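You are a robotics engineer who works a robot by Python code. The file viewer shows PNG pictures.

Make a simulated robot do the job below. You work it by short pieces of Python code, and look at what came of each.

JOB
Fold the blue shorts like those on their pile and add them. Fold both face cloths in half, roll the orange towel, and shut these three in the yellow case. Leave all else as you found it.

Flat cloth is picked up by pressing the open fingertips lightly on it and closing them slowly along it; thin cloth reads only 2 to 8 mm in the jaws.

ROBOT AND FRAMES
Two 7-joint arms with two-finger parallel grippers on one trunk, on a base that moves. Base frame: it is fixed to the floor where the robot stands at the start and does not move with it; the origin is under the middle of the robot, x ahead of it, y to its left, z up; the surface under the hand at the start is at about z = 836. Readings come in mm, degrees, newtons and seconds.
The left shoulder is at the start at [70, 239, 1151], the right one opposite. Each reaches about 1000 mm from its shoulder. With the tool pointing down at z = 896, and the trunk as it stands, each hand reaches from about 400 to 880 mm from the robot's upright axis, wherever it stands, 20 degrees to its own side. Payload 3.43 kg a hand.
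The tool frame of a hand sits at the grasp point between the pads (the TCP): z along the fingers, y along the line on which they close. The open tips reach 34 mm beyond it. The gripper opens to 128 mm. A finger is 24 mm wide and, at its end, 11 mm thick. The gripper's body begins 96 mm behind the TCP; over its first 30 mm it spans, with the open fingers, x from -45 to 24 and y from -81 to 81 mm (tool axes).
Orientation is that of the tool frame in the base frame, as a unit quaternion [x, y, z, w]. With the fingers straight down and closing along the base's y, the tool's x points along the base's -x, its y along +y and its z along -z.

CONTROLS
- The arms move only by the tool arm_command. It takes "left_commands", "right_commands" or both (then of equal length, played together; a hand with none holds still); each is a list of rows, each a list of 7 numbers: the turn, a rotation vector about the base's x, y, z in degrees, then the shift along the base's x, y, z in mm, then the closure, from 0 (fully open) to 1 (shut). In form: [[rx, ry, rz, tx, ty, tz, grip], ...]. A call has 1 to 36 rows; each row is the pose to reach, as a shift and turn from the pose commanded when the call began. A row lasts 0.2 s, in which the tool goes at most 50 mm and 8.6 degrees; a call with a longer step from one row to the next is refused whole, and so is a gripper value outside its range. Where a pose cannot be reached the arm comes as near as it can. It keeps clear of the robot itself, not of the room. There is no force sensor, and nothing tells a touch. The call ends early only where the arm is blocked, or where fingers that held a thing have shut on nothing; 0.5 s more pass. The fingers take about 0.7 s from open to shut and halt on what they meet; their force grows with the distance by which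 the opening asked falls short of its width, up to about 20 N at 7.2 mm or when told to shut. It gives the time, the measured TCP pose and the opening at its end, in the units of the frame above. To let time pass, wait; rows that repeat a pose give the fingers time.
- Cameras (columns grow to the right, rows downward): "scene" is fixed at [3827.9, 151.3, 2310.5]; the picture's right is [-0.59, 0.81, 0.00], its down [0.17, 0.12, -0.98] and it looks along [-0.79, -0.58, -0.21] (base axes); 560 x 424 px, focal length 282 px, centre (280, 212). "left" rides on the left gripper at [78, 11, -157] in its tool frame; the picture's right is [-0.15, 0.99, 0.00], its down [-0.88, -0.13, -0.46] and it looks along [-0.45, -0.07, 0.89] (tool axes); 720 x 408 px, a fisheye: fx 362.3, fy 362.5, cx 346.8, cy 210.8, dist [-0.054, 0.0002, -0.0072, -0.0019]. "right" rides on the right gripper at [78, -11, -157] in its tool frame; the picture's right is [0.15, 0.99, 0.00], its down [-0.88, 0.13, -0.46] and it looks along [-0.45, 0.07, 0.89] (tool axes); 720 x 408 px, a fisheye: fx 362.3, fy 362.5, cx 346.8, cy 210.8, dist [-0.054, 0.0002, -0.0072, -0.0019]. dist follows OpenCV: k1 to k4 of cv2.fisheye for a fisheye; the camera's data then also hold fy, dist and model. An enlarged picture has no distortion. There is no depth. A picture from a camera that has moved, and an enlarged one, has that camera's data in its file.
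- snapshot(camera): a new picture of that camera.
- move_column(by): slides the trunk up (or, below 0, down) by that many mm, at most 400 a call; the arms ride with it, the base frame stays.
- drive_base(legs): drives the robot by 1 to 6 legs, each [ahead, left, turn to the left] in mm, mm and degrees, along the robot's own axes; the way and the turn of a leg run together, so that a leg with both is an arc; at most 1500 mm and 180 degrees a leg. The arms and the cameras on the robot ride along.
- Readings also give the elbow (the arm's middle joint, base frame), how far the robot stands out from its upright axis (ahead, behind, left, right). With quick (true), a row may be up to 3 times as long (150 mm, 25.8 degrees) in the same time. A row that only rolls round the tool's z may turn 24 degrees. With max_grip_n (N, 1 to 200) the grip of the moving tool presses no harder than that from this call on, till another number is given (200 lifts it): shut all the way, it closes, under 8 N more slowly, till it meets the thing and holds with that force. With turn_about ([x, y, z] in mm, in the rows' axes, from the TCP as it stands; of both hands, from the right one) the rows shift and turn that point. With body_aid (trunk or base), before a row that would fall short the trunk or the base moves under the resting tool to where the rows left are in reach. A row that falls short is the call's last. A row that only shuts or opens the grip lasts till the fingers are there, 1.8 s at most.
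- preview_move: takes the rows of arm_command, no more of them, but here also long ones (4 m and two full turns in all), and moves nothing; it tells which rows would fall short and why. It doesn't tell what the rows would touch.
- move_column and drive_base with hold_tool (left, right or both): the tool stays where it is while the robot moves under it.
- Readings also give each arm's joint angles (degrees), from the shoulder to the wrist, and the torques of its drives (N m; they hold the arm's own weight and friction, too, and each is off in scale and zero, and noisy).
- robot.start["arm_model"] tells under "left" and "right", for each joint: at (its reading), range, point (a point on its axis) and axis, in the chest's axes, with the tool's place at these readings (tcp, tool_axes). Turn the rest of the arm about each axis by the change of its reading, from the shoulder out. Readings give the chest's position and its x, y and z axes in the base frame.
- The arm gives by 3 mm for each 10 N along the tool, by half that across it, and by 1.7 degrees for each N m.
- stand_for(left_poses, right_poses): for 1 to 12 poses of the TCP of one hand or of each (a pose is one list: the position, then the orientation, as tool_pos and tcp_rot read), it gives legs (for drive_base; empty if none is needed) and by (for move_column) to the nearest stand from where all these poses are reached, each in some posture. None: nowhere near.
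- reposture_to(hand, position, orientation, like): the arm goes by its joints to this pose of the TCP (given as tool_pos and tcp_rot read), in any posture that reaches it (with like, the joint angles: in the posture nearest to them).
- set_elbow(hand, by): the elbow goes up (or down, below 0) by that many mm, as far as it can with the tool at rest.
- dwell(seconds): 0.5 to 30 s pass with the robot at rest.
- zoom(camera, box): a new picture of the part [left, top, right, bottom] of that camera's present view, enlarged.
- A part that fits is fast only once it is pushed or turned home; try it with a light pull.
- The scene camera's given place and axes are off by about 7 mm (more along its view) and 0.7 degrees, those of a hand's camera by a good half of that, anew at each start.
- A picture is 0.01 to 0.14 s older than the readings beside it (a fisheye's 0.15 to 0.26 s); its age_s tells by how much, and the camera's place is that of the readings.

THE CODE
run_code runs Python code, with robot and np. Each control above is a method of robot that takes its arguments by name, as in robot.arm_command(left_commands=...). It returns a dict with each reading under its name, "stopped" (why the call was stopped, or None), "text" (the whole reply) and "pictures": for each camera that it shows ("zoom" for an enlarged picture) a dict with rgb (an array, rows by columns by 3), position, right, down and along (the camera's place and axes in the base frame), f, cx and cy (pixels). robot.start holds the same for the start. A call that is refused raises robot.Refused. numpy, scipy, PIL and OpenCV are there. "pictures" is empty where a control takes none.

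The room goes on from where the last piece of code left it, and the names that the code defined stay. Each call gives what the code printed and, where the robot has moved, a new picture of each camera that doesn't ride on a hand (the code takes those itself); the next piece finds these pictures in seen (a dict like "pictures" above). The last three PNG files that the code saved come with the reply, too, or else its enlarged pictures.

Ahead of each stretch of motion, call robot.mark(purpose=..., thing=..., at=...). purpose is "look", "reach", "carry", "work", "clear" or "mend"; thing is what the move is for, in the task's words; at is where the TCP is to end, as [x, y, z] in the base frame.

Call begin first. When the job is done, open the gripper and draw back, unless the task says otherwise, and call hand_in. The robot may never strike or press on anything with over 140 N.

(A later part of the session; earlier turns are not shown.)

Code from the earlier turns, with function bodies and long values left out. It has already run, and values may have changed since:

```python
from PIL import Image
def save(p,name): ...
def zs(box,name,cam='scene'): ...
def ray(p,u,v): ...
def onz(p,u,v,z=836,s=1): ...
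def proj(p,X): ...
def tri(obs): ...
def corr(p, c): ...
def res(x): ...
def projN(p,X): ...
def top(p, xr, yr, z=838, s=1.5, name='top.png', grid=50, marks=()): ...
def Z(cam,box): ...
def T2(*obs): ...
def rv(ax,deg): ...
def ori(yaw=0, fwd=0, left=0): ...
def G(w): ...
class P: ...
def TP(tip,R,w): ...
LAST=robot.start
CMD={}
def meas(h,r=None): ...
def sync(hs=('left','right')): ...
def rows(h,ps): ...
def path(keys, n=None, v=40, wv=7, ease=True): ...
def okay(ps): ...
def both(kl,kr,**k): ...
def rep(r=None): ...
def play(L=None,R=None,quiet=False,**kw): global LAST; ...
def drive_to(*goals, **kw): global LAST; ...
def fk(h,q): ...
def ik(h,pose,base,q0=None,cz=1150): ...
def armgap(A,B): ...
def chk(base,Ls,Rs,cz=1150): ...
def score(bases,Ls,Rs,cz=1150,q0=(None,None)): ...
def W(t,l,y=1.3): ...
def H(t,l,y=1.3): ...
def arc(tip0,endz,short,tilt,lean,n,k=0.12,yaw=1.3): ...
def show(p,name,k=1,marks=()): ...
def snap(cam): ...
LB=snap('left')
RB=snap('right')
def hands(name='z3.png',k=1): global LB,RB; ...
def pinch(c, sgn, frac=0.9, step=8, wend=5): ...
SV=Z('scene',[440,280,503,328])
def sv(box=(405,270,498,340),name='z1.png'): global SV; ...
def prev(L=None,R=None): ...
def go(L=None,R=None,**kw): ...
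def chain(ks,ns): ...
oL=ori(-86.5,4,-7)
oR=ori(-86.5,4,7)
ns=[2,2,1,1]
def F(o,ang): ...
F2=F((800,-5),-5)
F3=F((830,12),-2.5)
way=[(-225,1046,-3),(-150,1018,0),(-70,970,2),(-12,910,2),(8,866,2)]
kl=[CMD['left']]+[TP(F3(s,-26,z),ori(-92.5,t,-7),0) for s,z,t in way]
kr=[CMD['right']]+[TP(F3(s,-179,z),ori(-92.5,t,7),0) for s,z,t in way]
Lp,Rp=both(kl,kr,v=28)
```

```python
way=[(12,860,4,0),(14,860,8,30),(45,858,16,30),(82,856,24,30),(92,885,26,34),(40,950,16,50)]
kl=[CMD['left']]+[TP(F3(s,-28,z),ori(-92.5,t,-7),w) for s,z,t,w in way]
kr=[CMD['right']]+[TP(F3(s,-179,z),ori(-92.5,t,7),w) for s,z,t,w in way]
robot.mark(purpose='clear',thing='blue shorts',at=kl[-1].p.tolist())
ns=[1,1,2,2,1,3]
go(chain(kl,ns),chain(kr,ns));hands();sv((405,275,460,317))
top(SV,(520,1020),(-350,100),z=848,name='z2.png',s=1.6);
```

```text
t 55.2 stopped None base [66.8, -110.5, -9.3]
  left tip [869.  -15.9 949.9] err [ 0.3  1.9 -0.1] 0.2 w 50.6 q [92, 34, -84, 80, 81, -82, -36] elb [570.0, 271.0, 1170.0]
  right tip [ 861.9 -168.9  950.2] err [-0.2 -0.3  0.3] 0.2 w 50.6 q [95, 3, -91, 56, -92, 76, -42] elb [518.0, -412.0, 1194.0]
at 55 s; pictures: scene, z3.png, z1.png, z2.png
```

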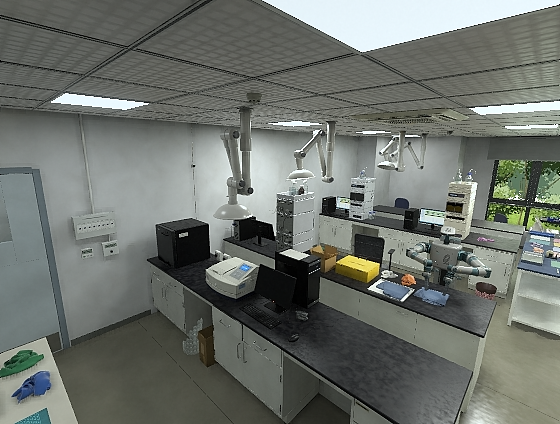

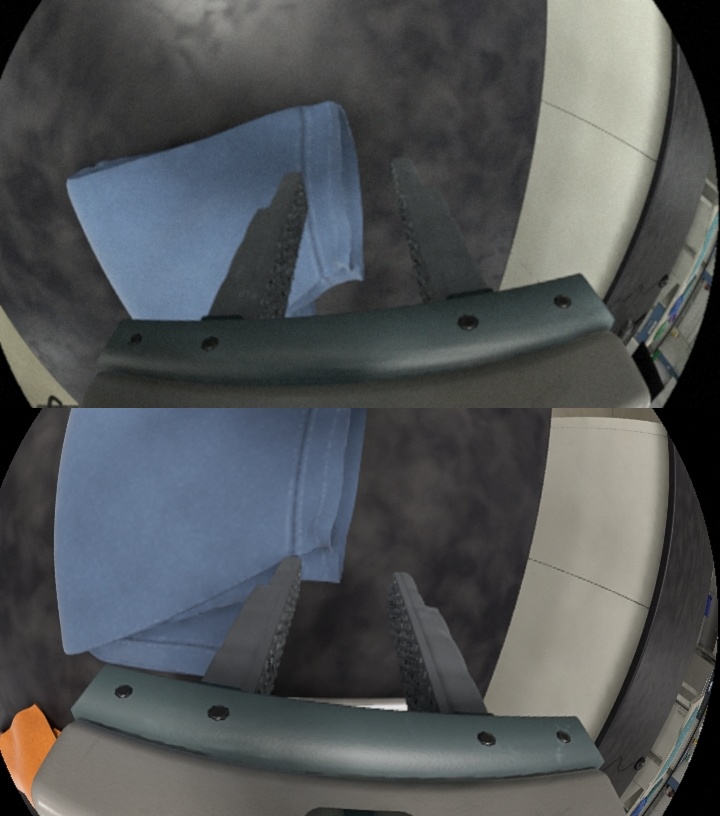

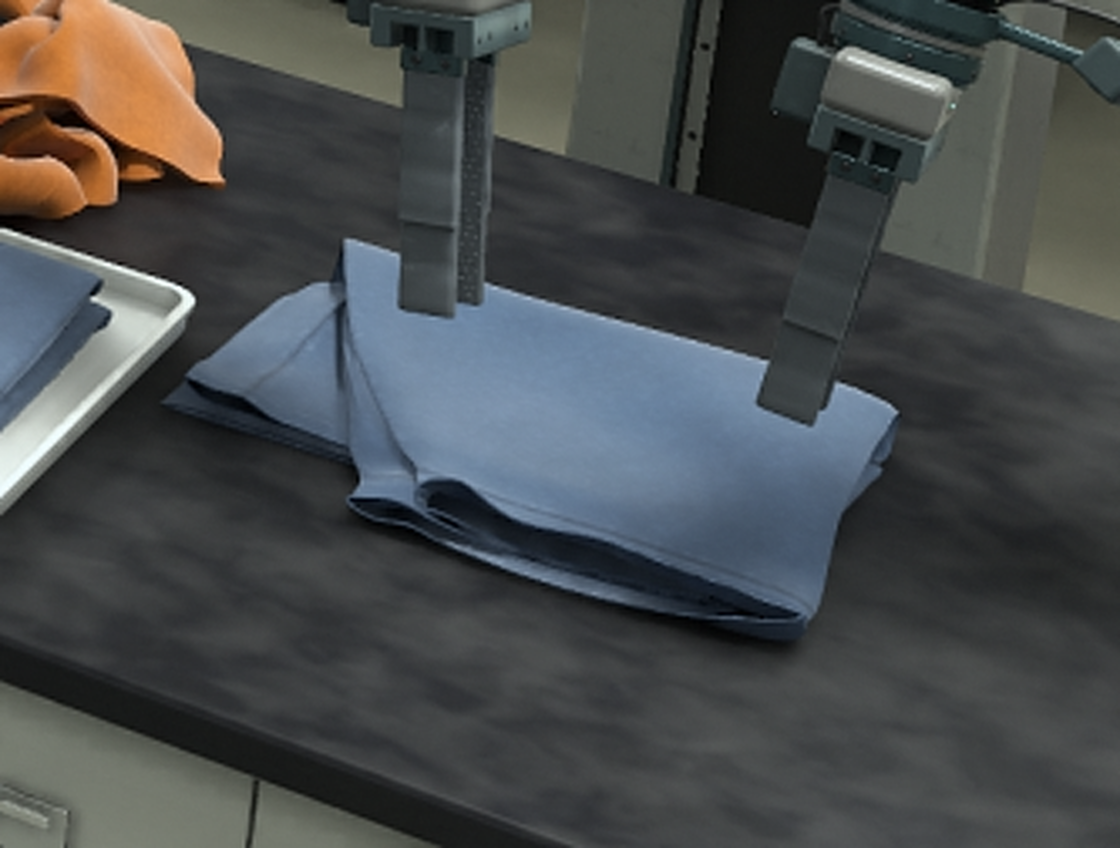

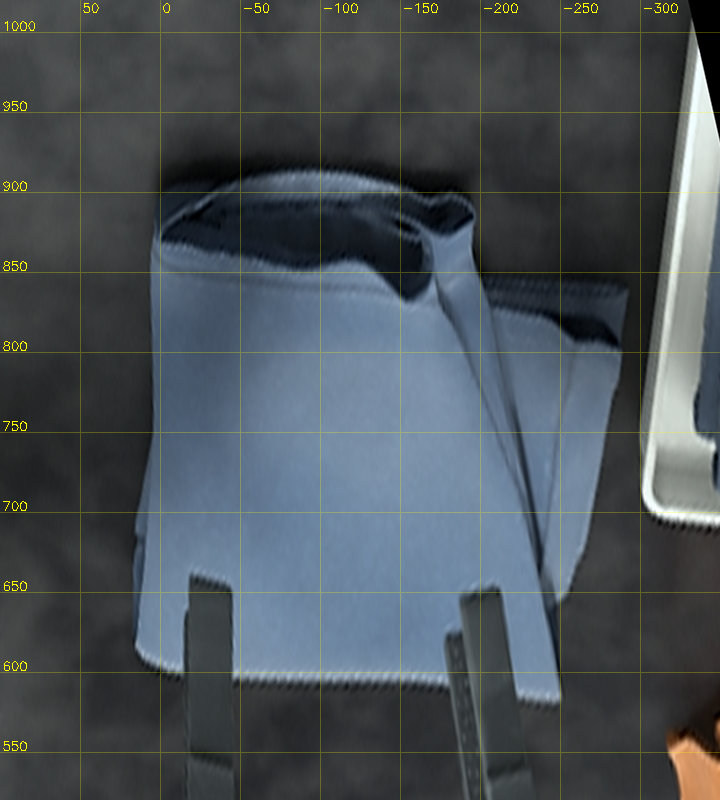

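```python
print('outer fold top',tri([(SV,347/2,238/2),(RB,64,653-408)]))
print('inner fold top',tri([(SV,898/2,412/2),(LB,68,183)]))
print('waist outer',tri([(SV,348/2,500/2),(RB,341,582-408),(LB,363,279)]))
RW3=Z('right',[20,60,320,360]);LW3=Z('left',[20,60,320,360])
a=top(LW3,(560,960),(-320,60),z=855,name=None,s=2.2,grid=20);b=top(RW3,(560,960),(-320,60),z=855,name=None,s=2.2,grid=20)
Image.fromarray(np.hstack([a,b])).save('z2.png')
Z3b=Z('scene',[366,272,420,313]);top(Z3b,(650,1100),(-720,-280),z=864,name='z1.png',s=2,grid=20);
```

```text
outer fold top (array([ 629.4, -240.8,  867.7]), [3.5, 3.5])
inner fold top (array([648.1,  18.2, 862.2]), [1.4, 1.4])
waist outer (array([ 887.9, -192.3,  847.8]), [3.8, 4.3, 2.9])
at 55 s; pictures: z2.png, z1.png
```

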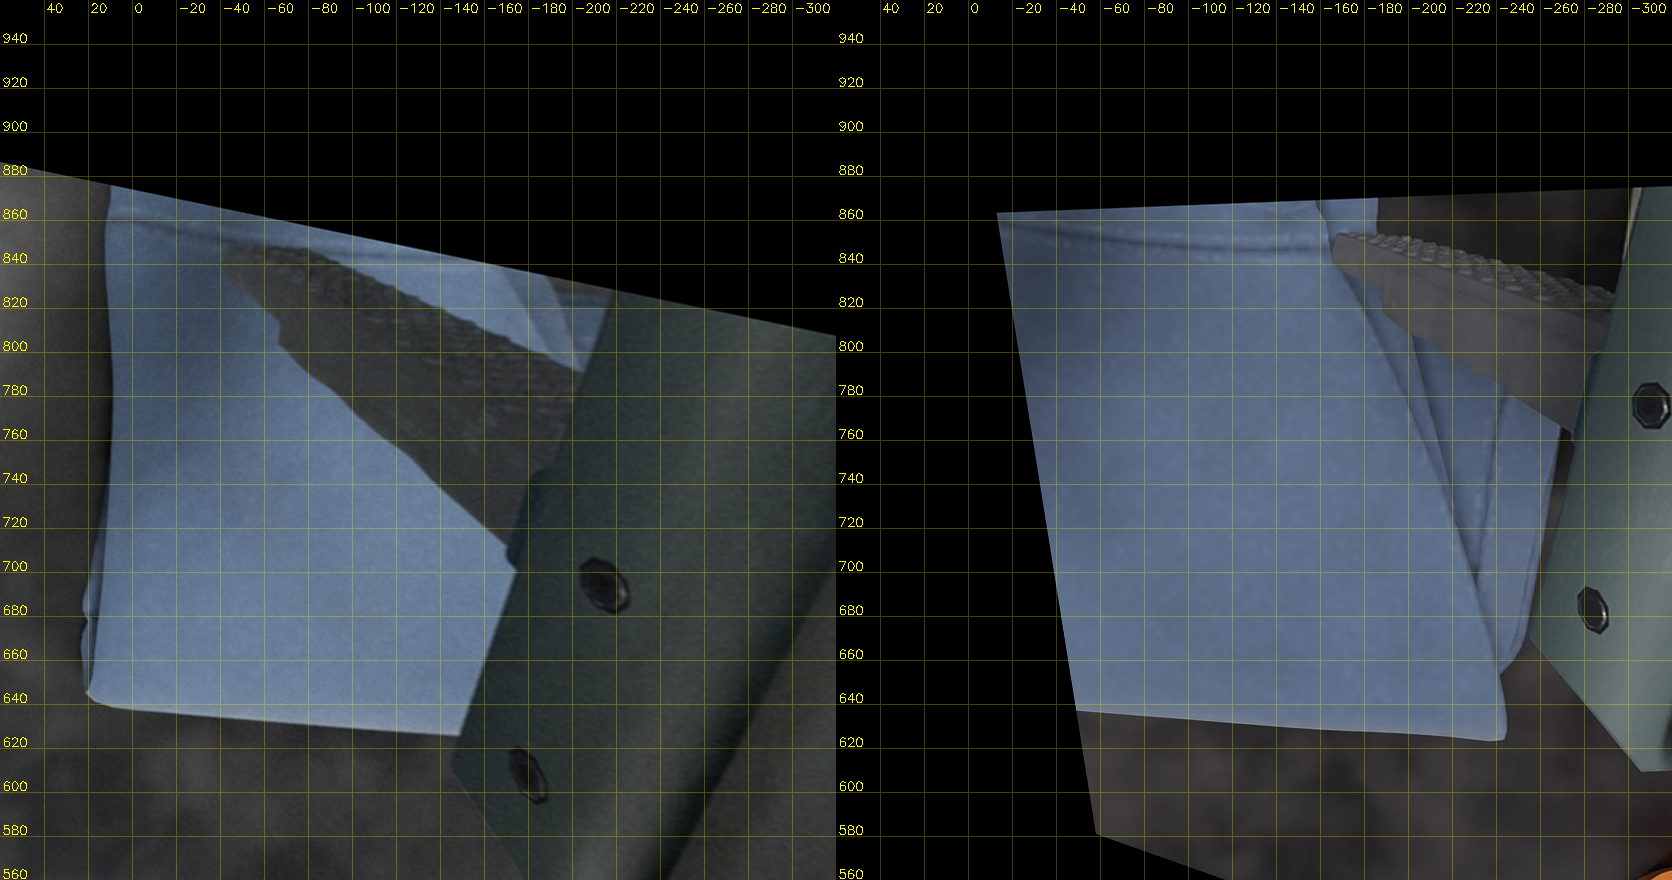

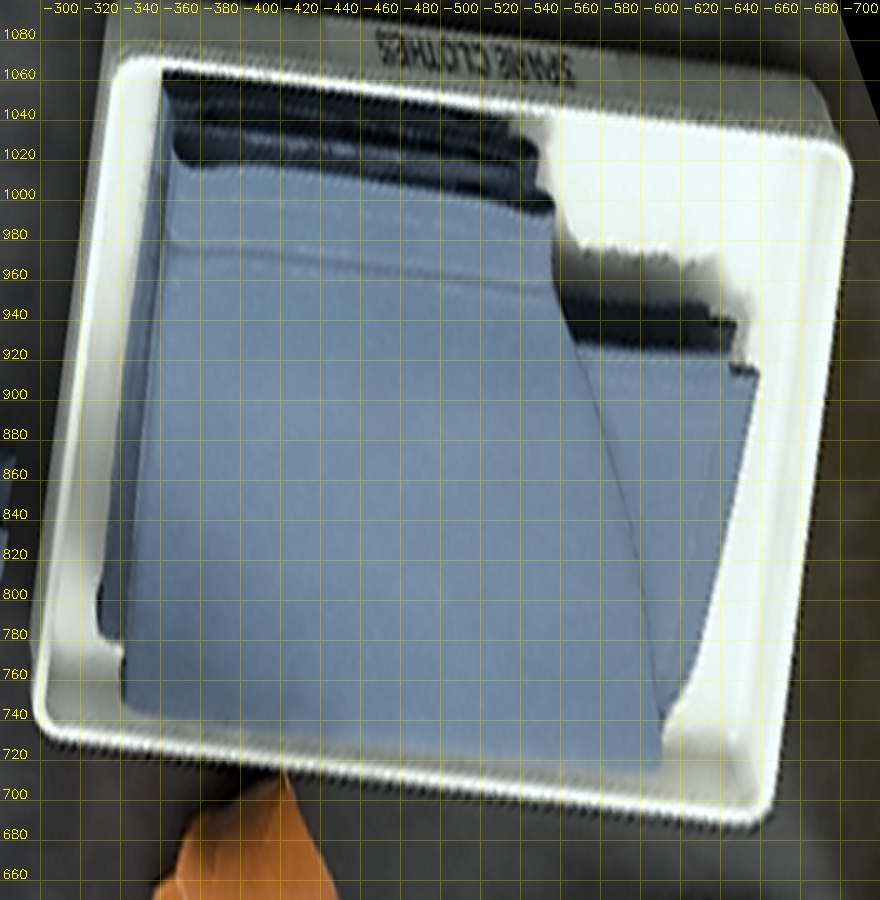

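```python
F4=F((638,20),-3.6)
def two(Fr,yaw,way,ll=-35,lr=-228,side=3):
    return ([CMD['left']]+[TP(Fr(s,ll,z),rv([0,0,1],yaw)*ori(-90,t,-side),w) for s,z,t,w in way],
            [CMD['right']]+[TP(Fr(s,lr,z),rv([0,0,1],yaw)*ori(-90,t,side),w) for s,z,t,w in way])
kl,kr=two(F4,-3.6,[(40,935,22,62),(12,885,25,62),(16,855,25,62)])
robot.mark(purpose='reach',thing='blue shorts',at=kl[-1].p.tolist())
Lp,Rp=both(kl,kr,v=36)
go(Lp,Rp);hands()
```

```text
t 57.7 stopped None base [66.8, -110.5, -9.3]
  left tip [651.  -14.1 855. ] err [-0.7  1.9  0. ] 0.2 w 61.4 q [85, 45, -93, 131, 57, -86, 4] elb [534.0, 344.0, 1122.0]
  right tip [ 638.7 -209.2  855.9] err [-0.9 -0.5  0.9] 0.4 w 62.4 q [93, 21, -102, 119, -119, 78, 8] elb [480.0, -543.0, 1169.0]
at 58 s; pictures: scene, z3.png
```

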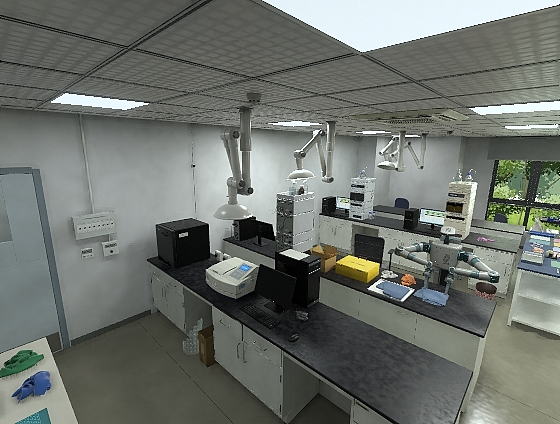

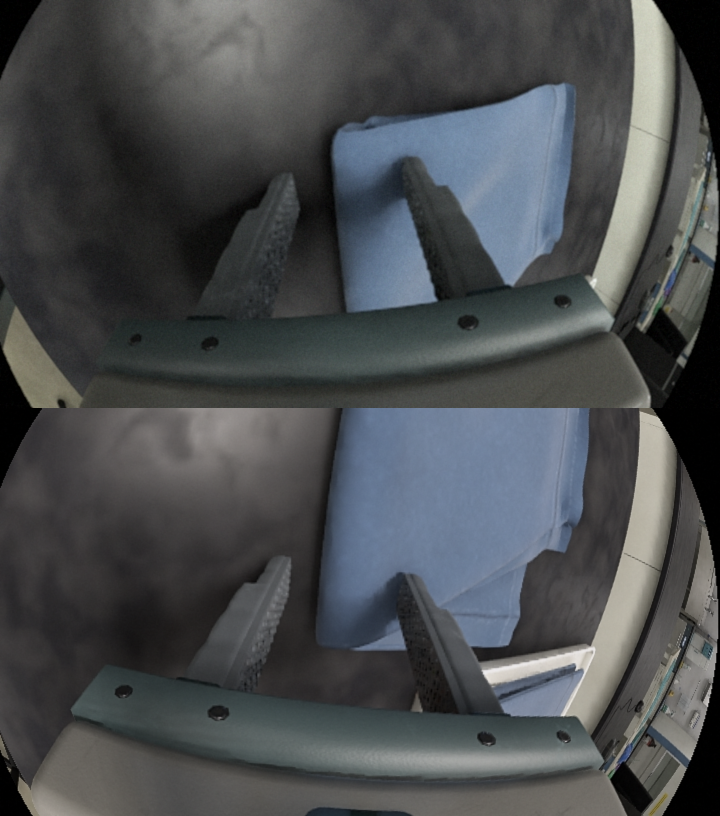

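```python
way=[(21,853.5,25,56),(26,851.8,25,48),(28,850,25,40),(28,848.3,25,32),(28,846.6,25,24),(28,845,25,0),(28,845,25,0)]
kl,kr=two(F4,-3.6,way)
play(kl[1:],kr[1:])
kl,kr=two(F4,-3.6,[(32,880,25,0),(50,960,28,0)])
robot.mark(purpose='carry',thing='blue shorts',at=kl[-1].p.tolist())
if min(LAST['left_gripper_width'],LAST['right_gripper_width'])>4:
    go(*both(kl,kr,v=26))
hands();sv((405,268,467,315))
```

```text
t 59.8 stopped None base [66.8, -110.5, -9.3]
  left tip [664.  -16.  848.9] err [0.1 0.9 3.8] 0.5 w 9.3 q [84, 45, -93, 129, 56, -84, 2] elb [534.0, 343.0, 1117.0]
  right tip [ 649.8 -210.   847.5] err [-1.9 -0.7  2.5] 0.4 w 14.7 q [92, 21, -102, 117, -120, 77, 6] elb [480.0, -543.0, 1162.0]
t 61.4 stopped None base [66.8, -110.5, -9.3]
  left tip [685.6 -16.6 959.1] err [ 0.   1.7 -0.9] 0.5 w 8.3 q [93, 45, -86, 128, 68, -89, -1] elb [535.0, 342.0, 1178.0]
  right tip [ 673.  -211.2  959.7] err [-0.4 -0.4 -0.2] 0.5 w 9.0 q [101, 22, -96, 115, -109, 80, 1] elb [471.0, -545.0, 1232.0]
at 62 s; pictures: scene, z3.png, z1.png
```

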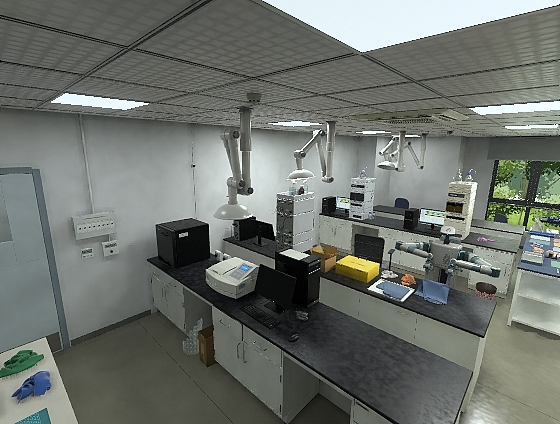

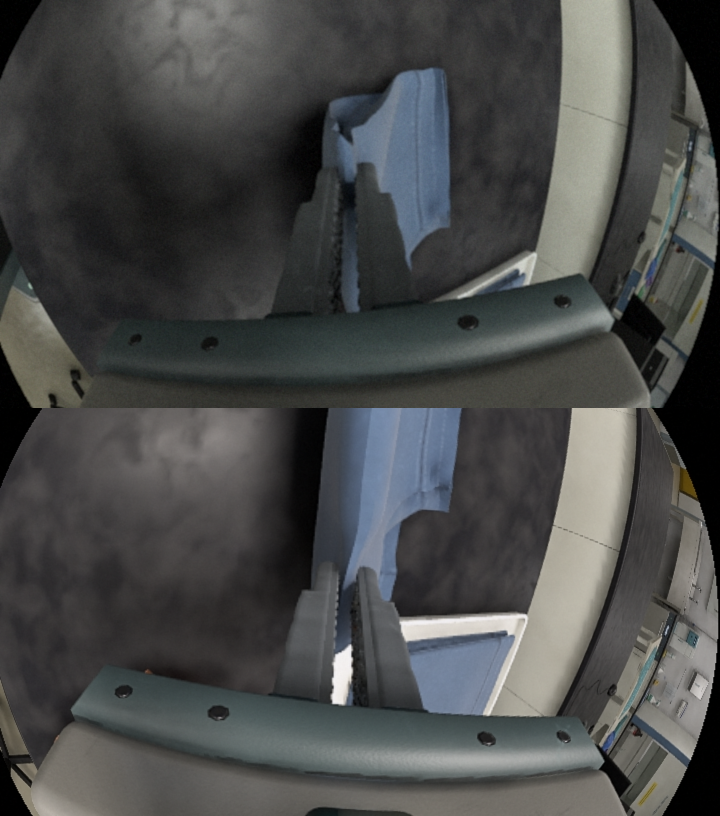

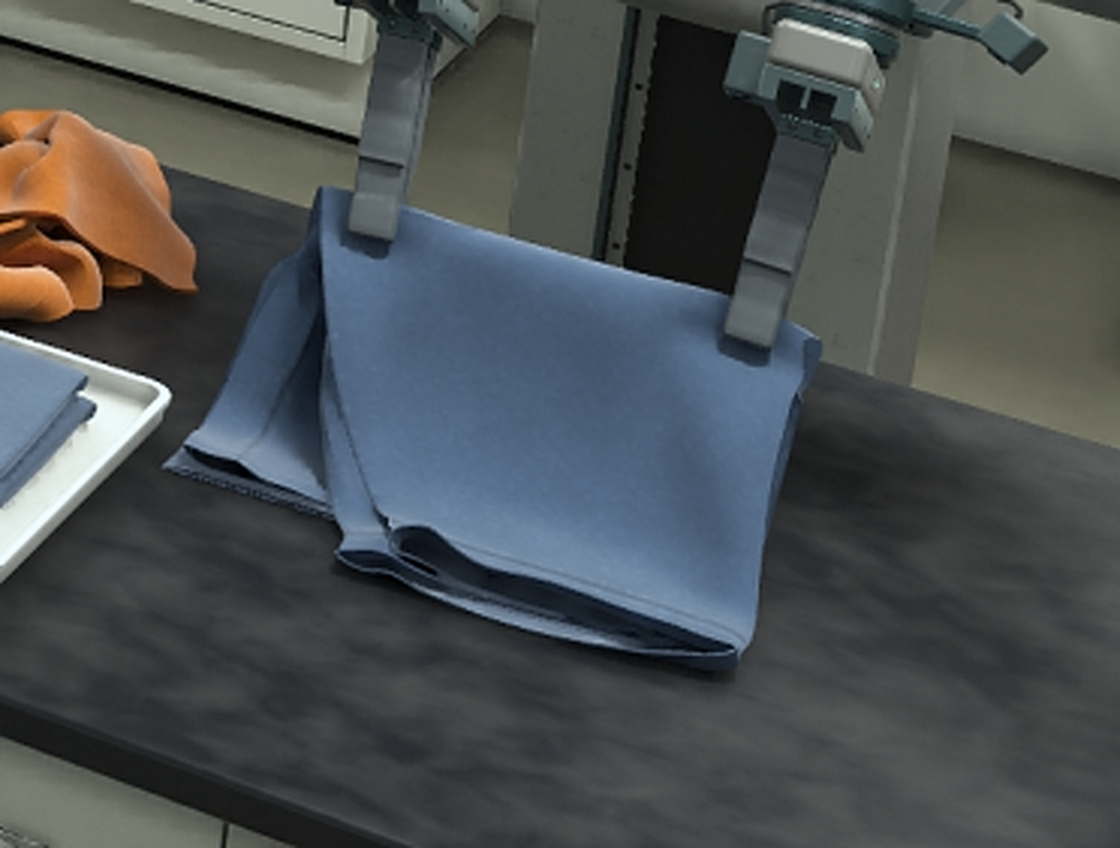

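```python
F5=F((638,20),-3.6)
kl,kr=two(F4,-3.6,[(130,1060,34,0),(235,1145,42,0)])
robot.mark(purpose='carry',thing='blue shorts',at=kl[-1].p.tolist())
go(*both(kl,kr,v=26))
hands();sv((400,245,480,306))
LW3=Z('left',[0,0,408,408]);show(LW3,'z2.png',2)
```

```text
t 64.2 stopped None base [66.8, -110.5, -9.3]
  left tip [ 870.5  -27.9 1144.8] err [ 0.2  1.8 -0.1] 0.2 w 8.3 q [105, 36, -83, 96, 67, -85, -24] elb [550.0, 290.0, 1255.0]
  right tip [ 857.8 -222.8 1144.7] err [-0.3 -0.4 -0.2] 0.3 w 8.6 q [110, 15, -91, 82, -108, 75, -23] elb [474.0, -492.0, 1301.0]
at 65 s; pictures: scene, z3.png, z1.png, z2.png
```

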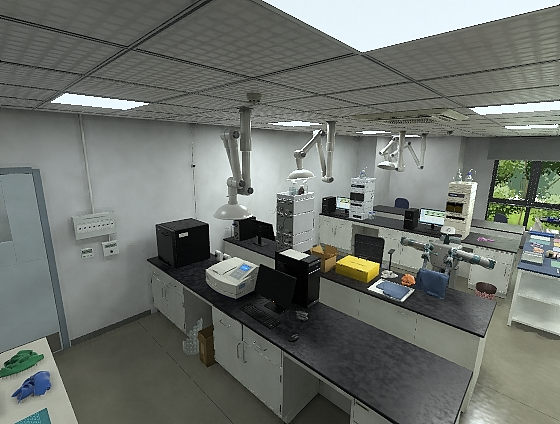

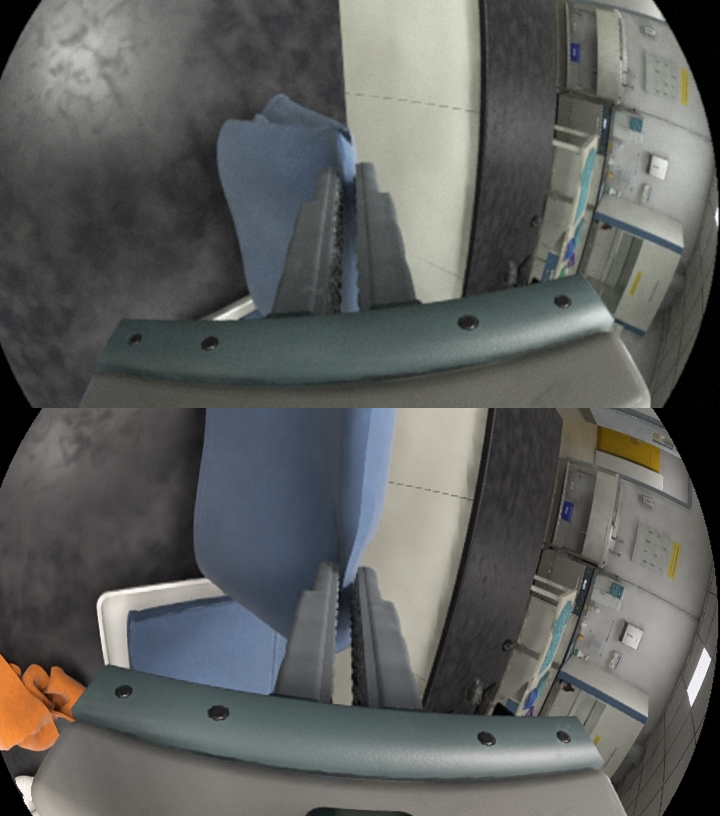

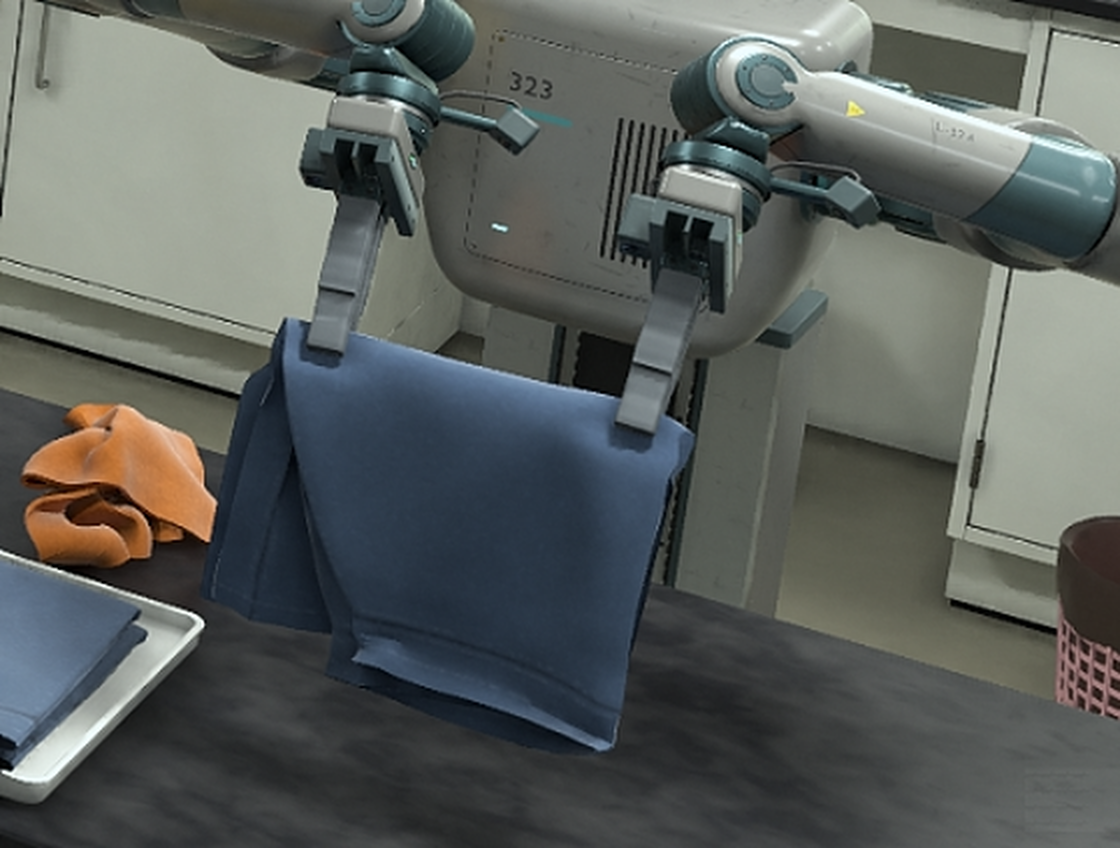

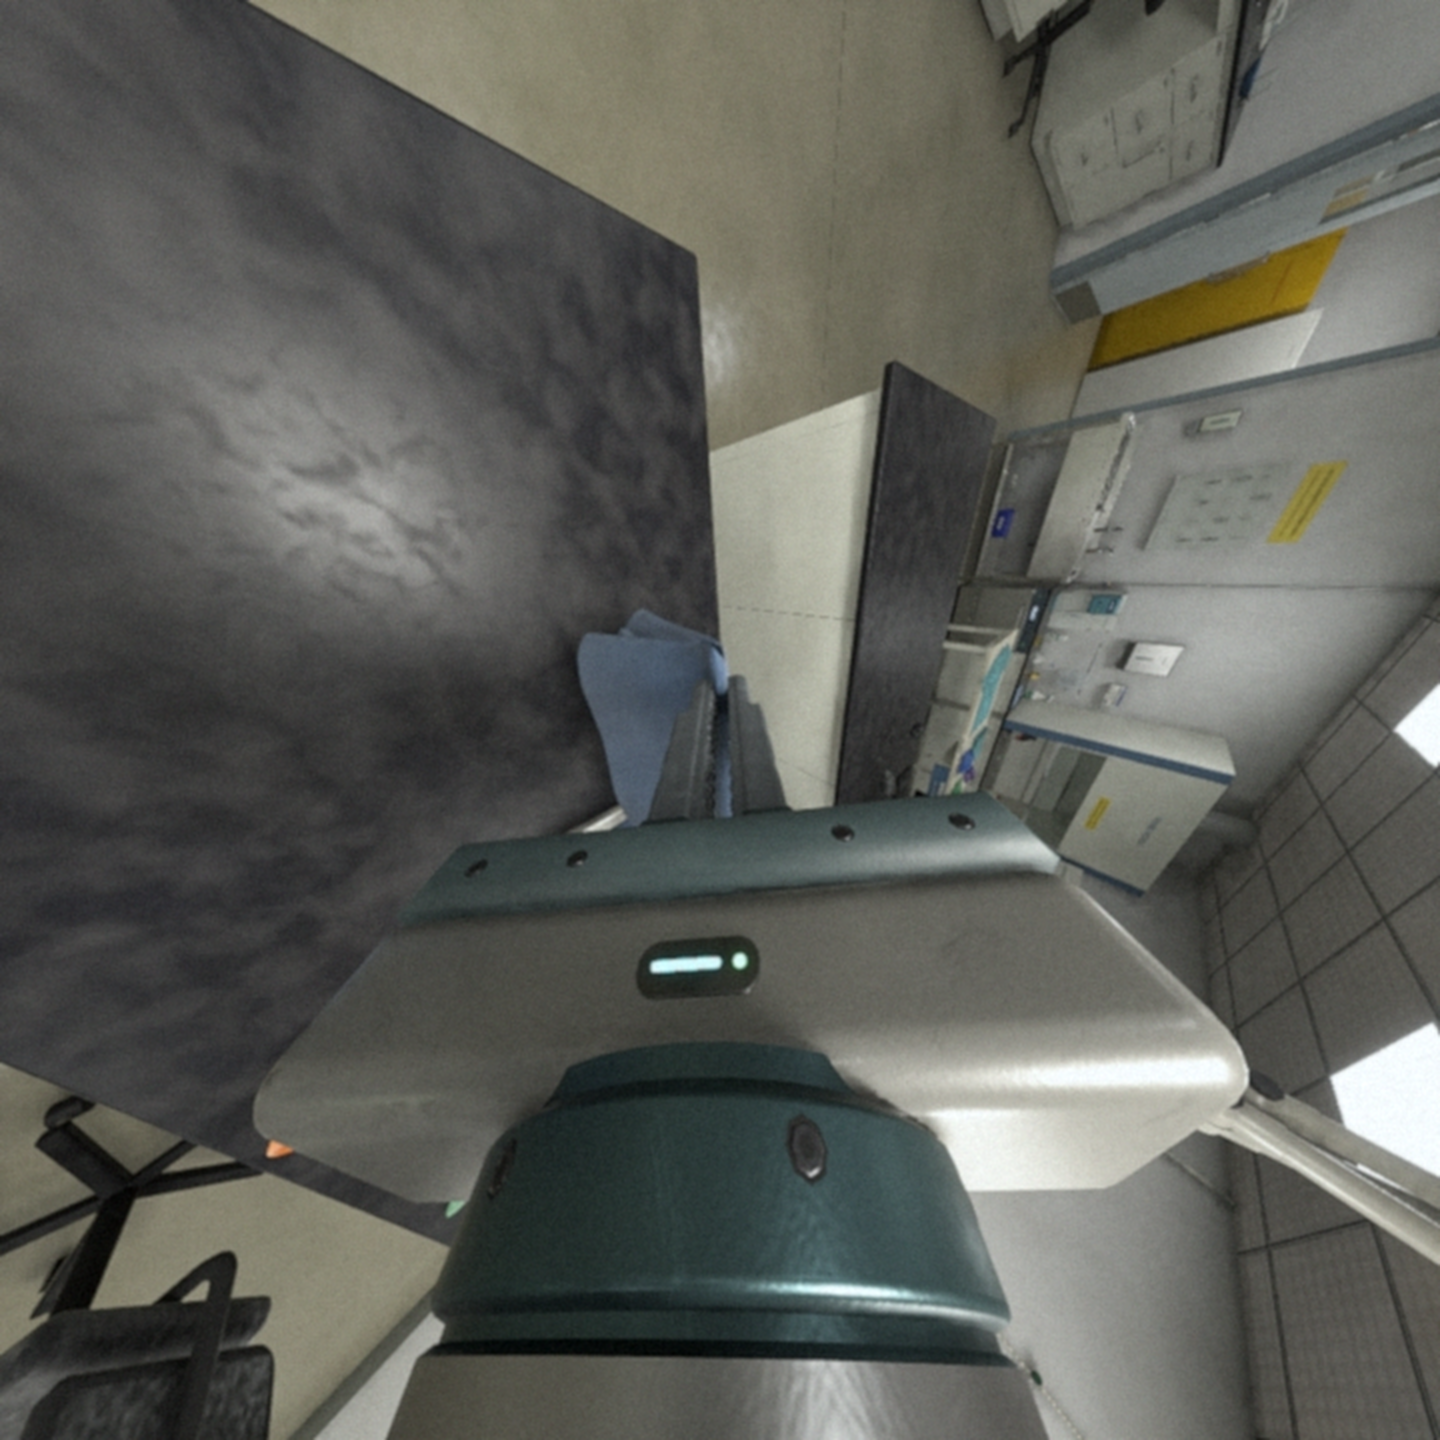

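```python
F6=F((750,-341),-6.4)
robot.mark(purpose='carry',thing='blue shorts',at=F6(215,-35,1165).tolist())
drive_to((29,-392,-6.6))
kl,kr=two(F6,-6.4,[(240,1140,48,0)])
go(*both(kl,kr,v=22))
hands();sv((365,245,445,315))
```

```text
legs [[1.5, -284.0, 2.7]]
t 67.5 stopped None base [27.5, -386.9, -5.3]
  left tip [ 830.8 -255.5 1143.9] err [0. 0. 0.] 0.0 w 8.0 q [105, 37, -82, 96, 67, -84, -24] elb [492.0, 42.0, 1255.0]
  right tip [ 829.4 -451.  1144.6] err [0. 0. 0.] 0.0 w 8.6 q [110, 15, -91, 82, -108, 75, -23] elb [462.0, -744.0, 1301.0]
t 71.2 stopped None base [27.5, -387.2, -5.3]
  left tip [ 983.9 -404.1 1140.5] err [-0.7 -1.8  0.5] 0.4 w 8.0 q [102, 11, -84, 54, 62, -67, -42] elb [542.0, -145.0, 1245.0]
  right tip [ 963.1 -596.1 1139.9] err [ 0.1 -1.7 -0. ] 0.2 w 8.3 q [105, 16, -92, 58, -112, 63, -40] elb [471.0, -754.0, 1265.0]
at 72 s; pictures: scene, z3.png, z1.png
```

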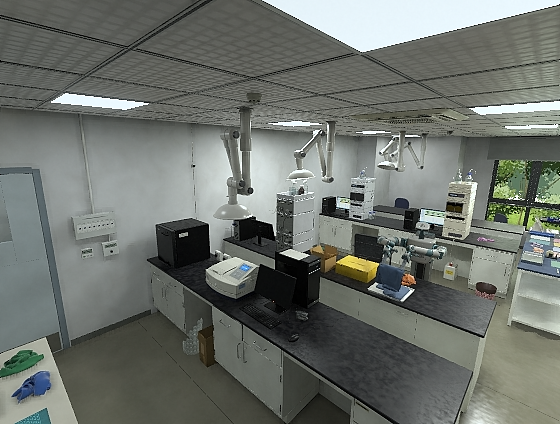

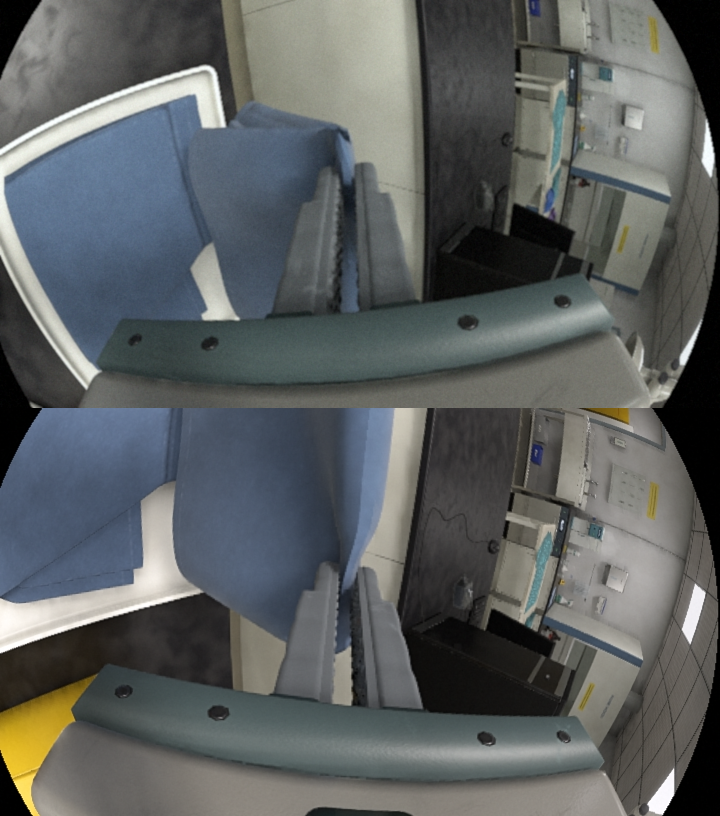

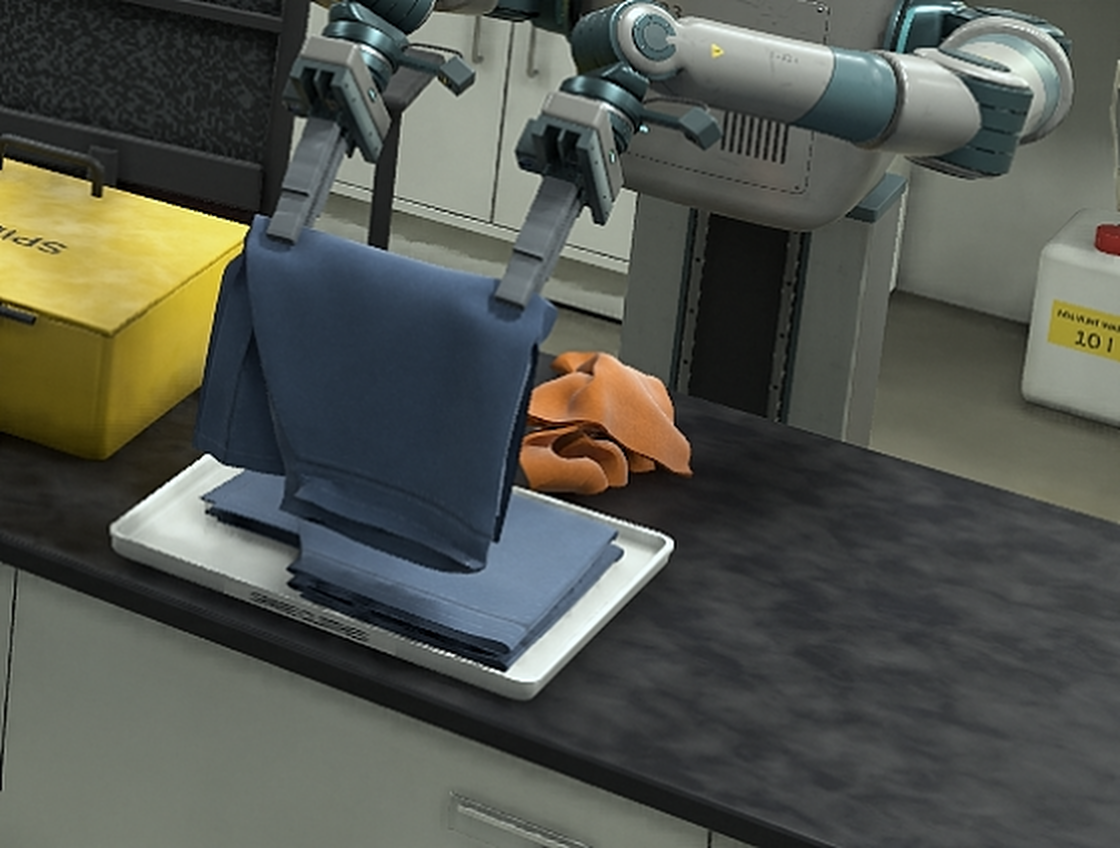

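```python
def inv(Fr,X):
    o=Fr(0,0,0);ex=Fr(1,0,0)-o;ey=Fr(0,1,0)-o;d=np.array(X)-o;return np.array([d@ex,d@ey,d[2]]).round(1)
X,e=tri([(SV,485/2,570/2),(LB,250,103)]);print('waist inner',inv(F6,X),e)
X,e=tri([(SV,498/2,541/2),(LB,191,128)]);print('hem inner',inv(F6,X),e)
X,e=tri([(SV,193/2,447/2),(RB,178,580-408)]);print('hem outer',inv(F6,X),e)
X,e=tri([(SV,508/2,652/2),(LB,196,95)]);print('pile waist inner',inv(F6,X),e)
```

```text
waist inner [304.5 -10.9 940.6] [2.4, 2.4]
hem inner [234.9 -20.8 934. ] [6.5, 6.5]
hem outer [ 230.8 -288.4  924.1] [7.4, 7.4]
pile waist inner [277.7   6.6 862.3] [2.9, 2.9]
at 72 s; pictures: none, as the robot has not moved
```

```python
LW3=Z('left',[150,40,380,270]);show(LW3,'z2.png',1.5)
sv((378,265,422,305))
for s in (240,255,270,285,300):
    o,d=ray(SV,0,0)
```

```text
at 72 s; pictures: z2.png, z1.png
```

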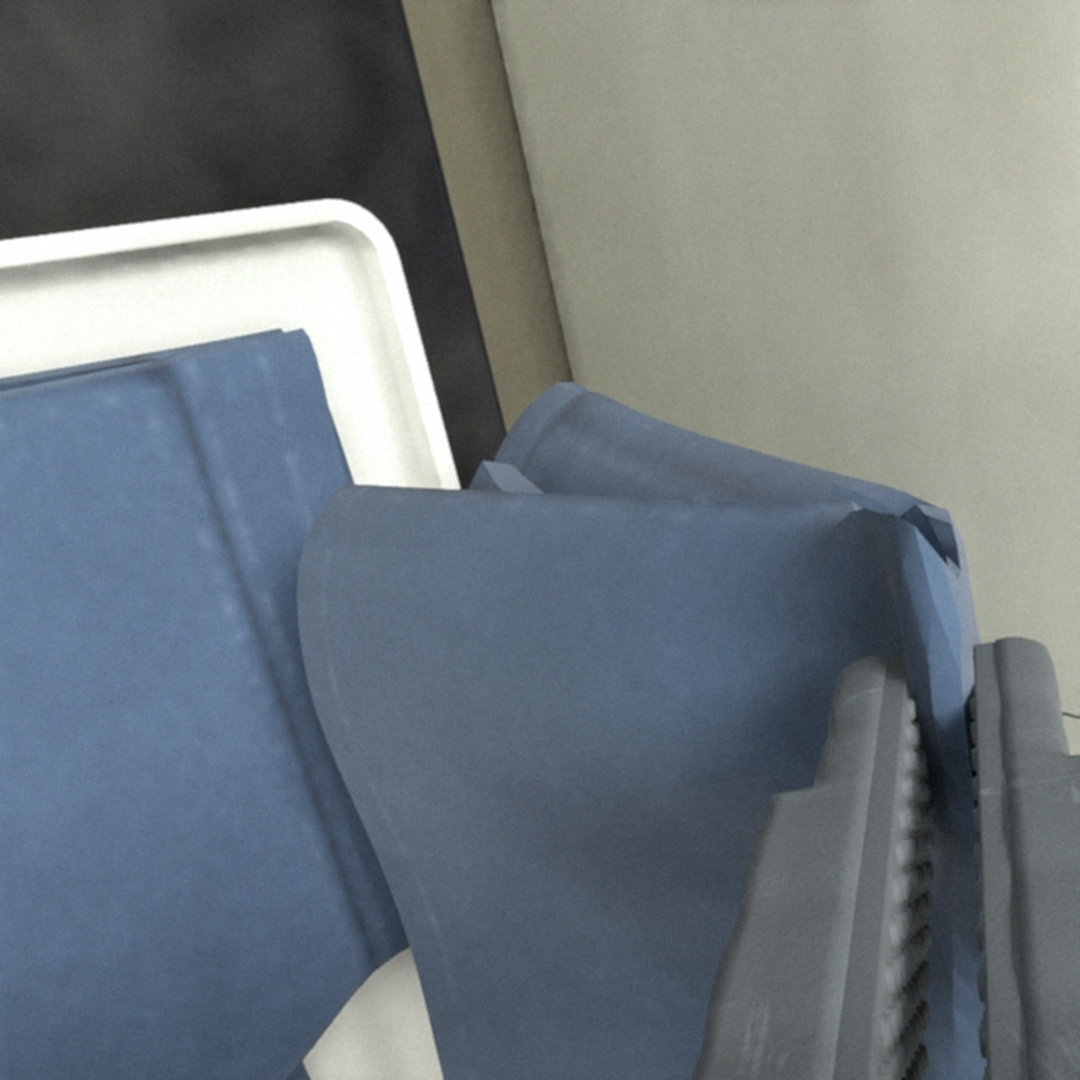

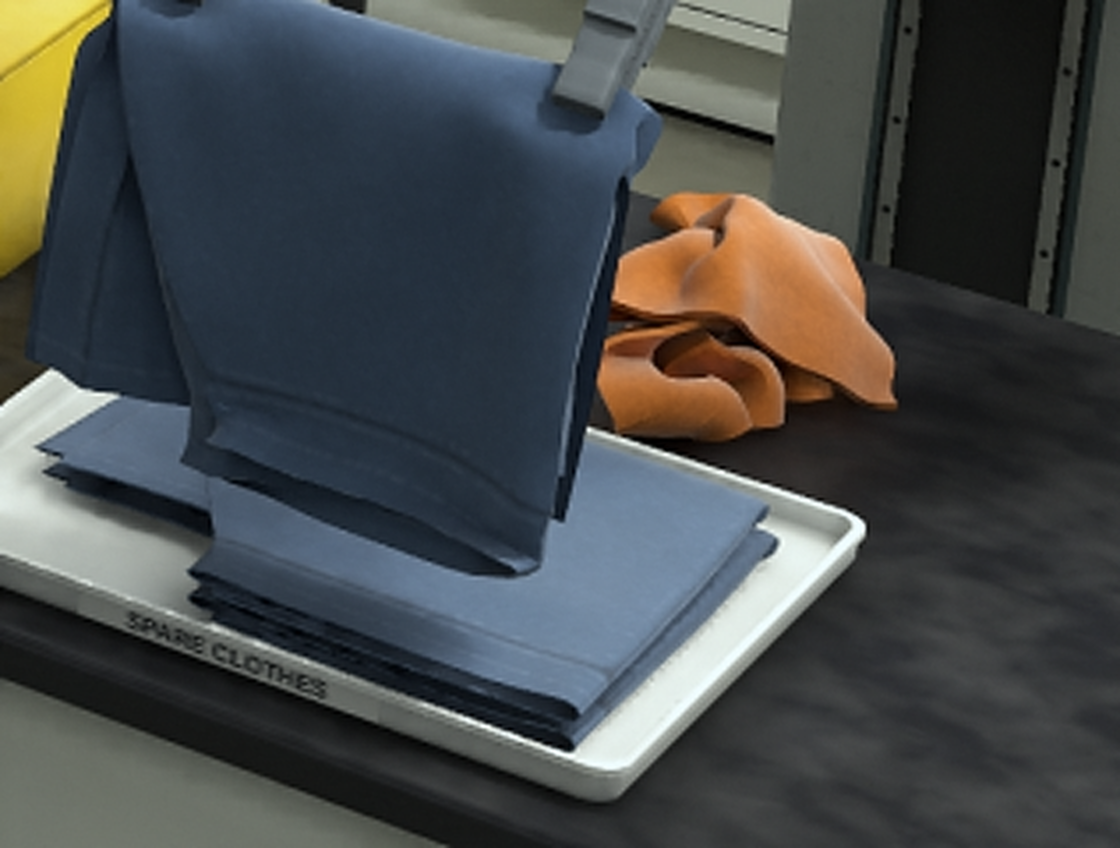

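```python
kl,kr=two(F6,-6.4,[(222,1106,47,0),(188,1068,46,0),(125,1018,45,0),(62,950,44,0),(24,898,44,0),(17,880,44,0)],ll=-32,lr=-225)
robot.mark(purpose='carry',thing='blue shorts',at=kl[-1].p.tolist())
go(*both(kl,kr,v=22))
hands();sv((366,266,420,307))
top(SV,(650,1100),(-720,-280),z=874,name='z2.png',s=2,grid=20);
```

```text
t 76.0 stopped None base [27.5, -387.2, -5.3]
  left tip [ 761.6 -376.3  885.2] err [-2.1 -1.5  4.8] 1.0 w 8.6 q [83, 29, -94, 111, 37, -79, -1] elb [524.0, -11.0, 1108.0]
  right tip [ 740.6 -567.1  883.3] err [-1.5 -0.7  3.1] 0.6 w 8.6 q [90, 32, -102, 112, -141, 74, 5] elb [433.0, -866.0, 1148.0]
at 76 s; pictures: scene, z3.png, z1.png, z2.png
```

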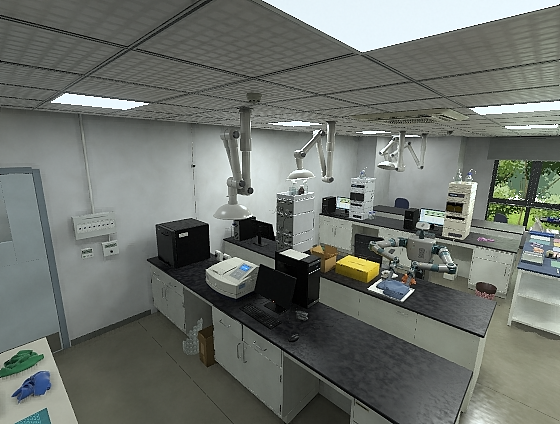

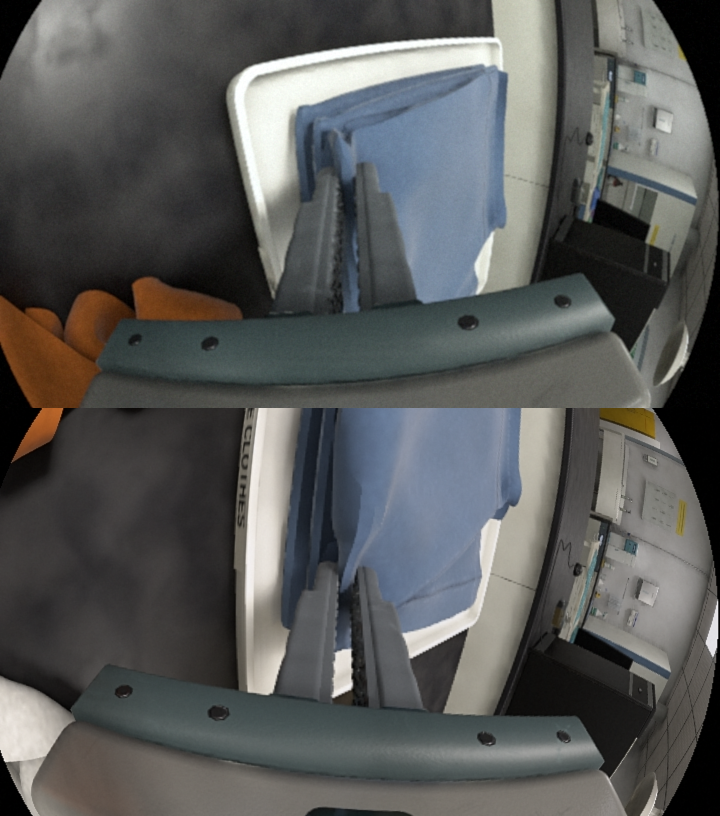

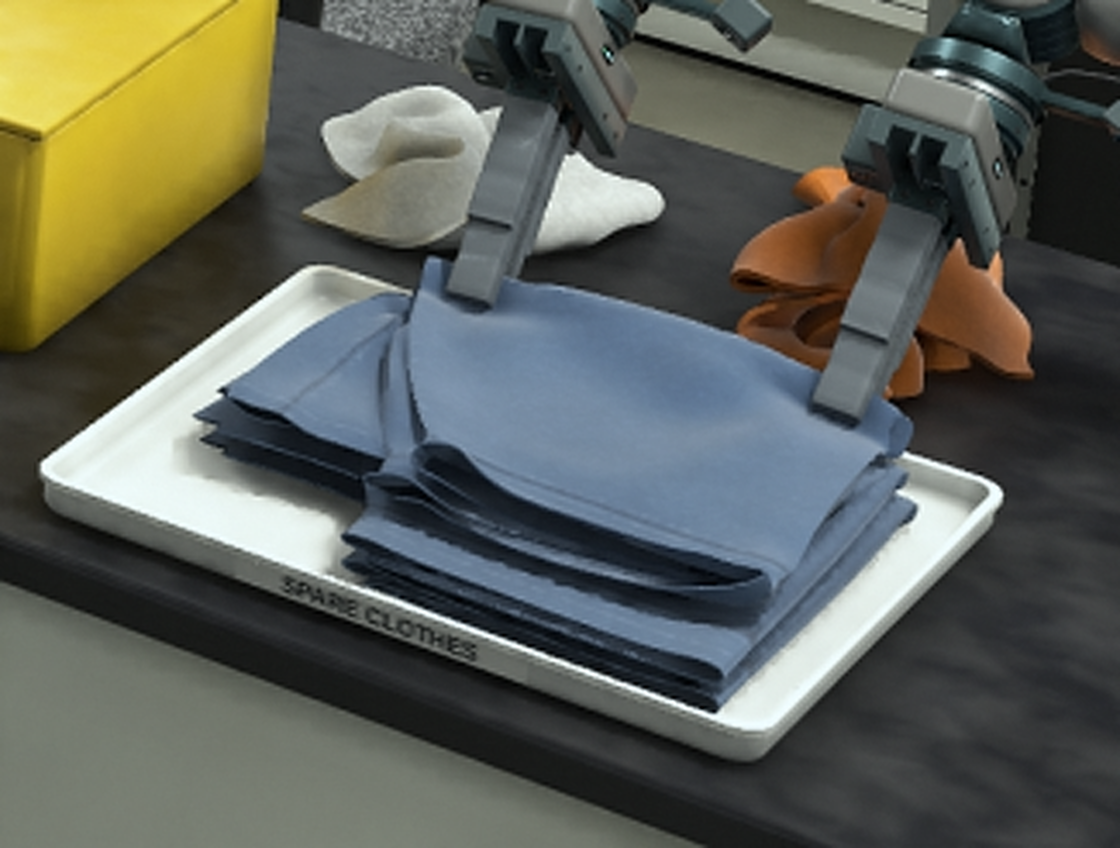

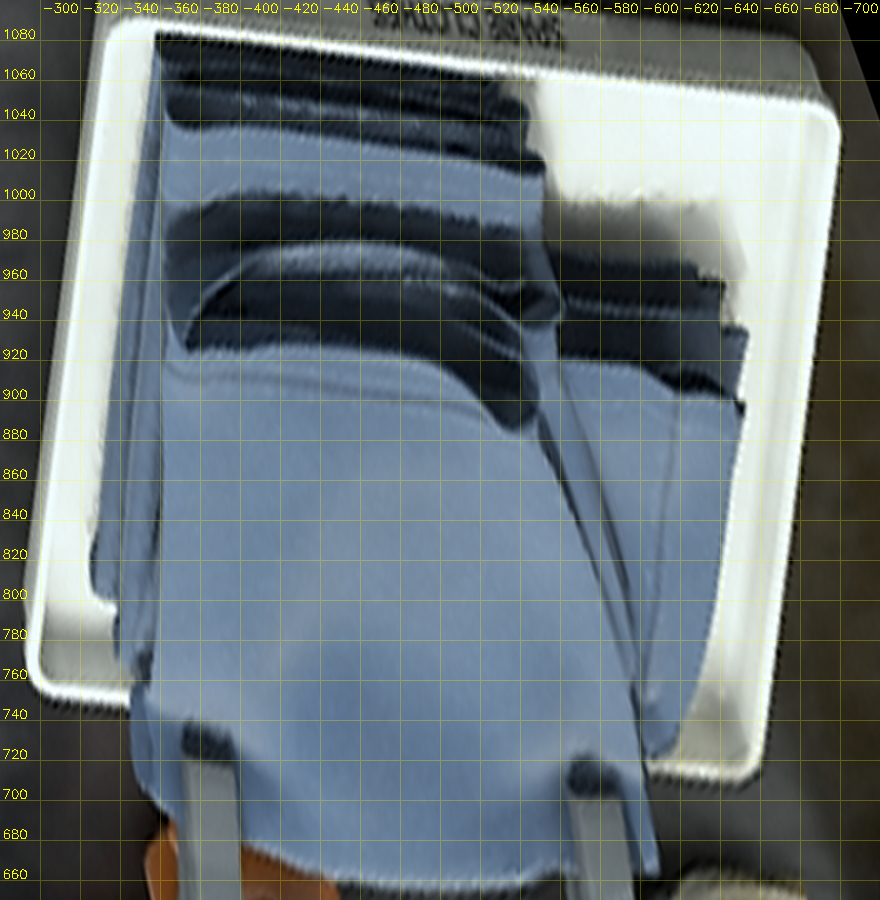

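```python
kl,kr=two(F6,-6.4,[(17,886,44,0),(16,892,44,28),(-12,912,42,30),(-70,975,30,50)],ll=-32,lr=-225)
robot.mark(purpose='clear',thing='blue shorts',at=kl[-1].p.tolist())
ns=[1,1,1,3]
go(chain(kl,ns),chain(kr,ns))
hands();sv((366,266,420,307))
RW3=Z('right',[250,0,658,408]);LW3=Z('left',[220,0,628,408])
a=top(LW3,(650,1100),(-720,-280),z=880,name=None,s=2,grid=20);b=top(RW3,(650,1100),(-720,-280),z=880,name=None,s=2,grid=20)
Image.fromarray(np.hstack([a,b])).save('z2.png')
```

```text
t 77.9 stopped None base [27.5, -387.2, -5.3]
  left tip [ 675.6 -366.5  975.8] err [-1.4 -1.6  0.7] 0.4 w 50.6 q [94, 30, -86, 118, 66, -90, -4] elb [523.0, -2.0, 1184.0]
  right tip [ 654.7 -558.3  975.1] err [-0.5 -1.5  0.2] 0.3 w 49.6 q [102, 34, -95, 119, -111, 82, -1] elb [417.0, -878.0, 1228.0]
at 78 s; pictures: scene, z3.png, z1.png, z2.png
```

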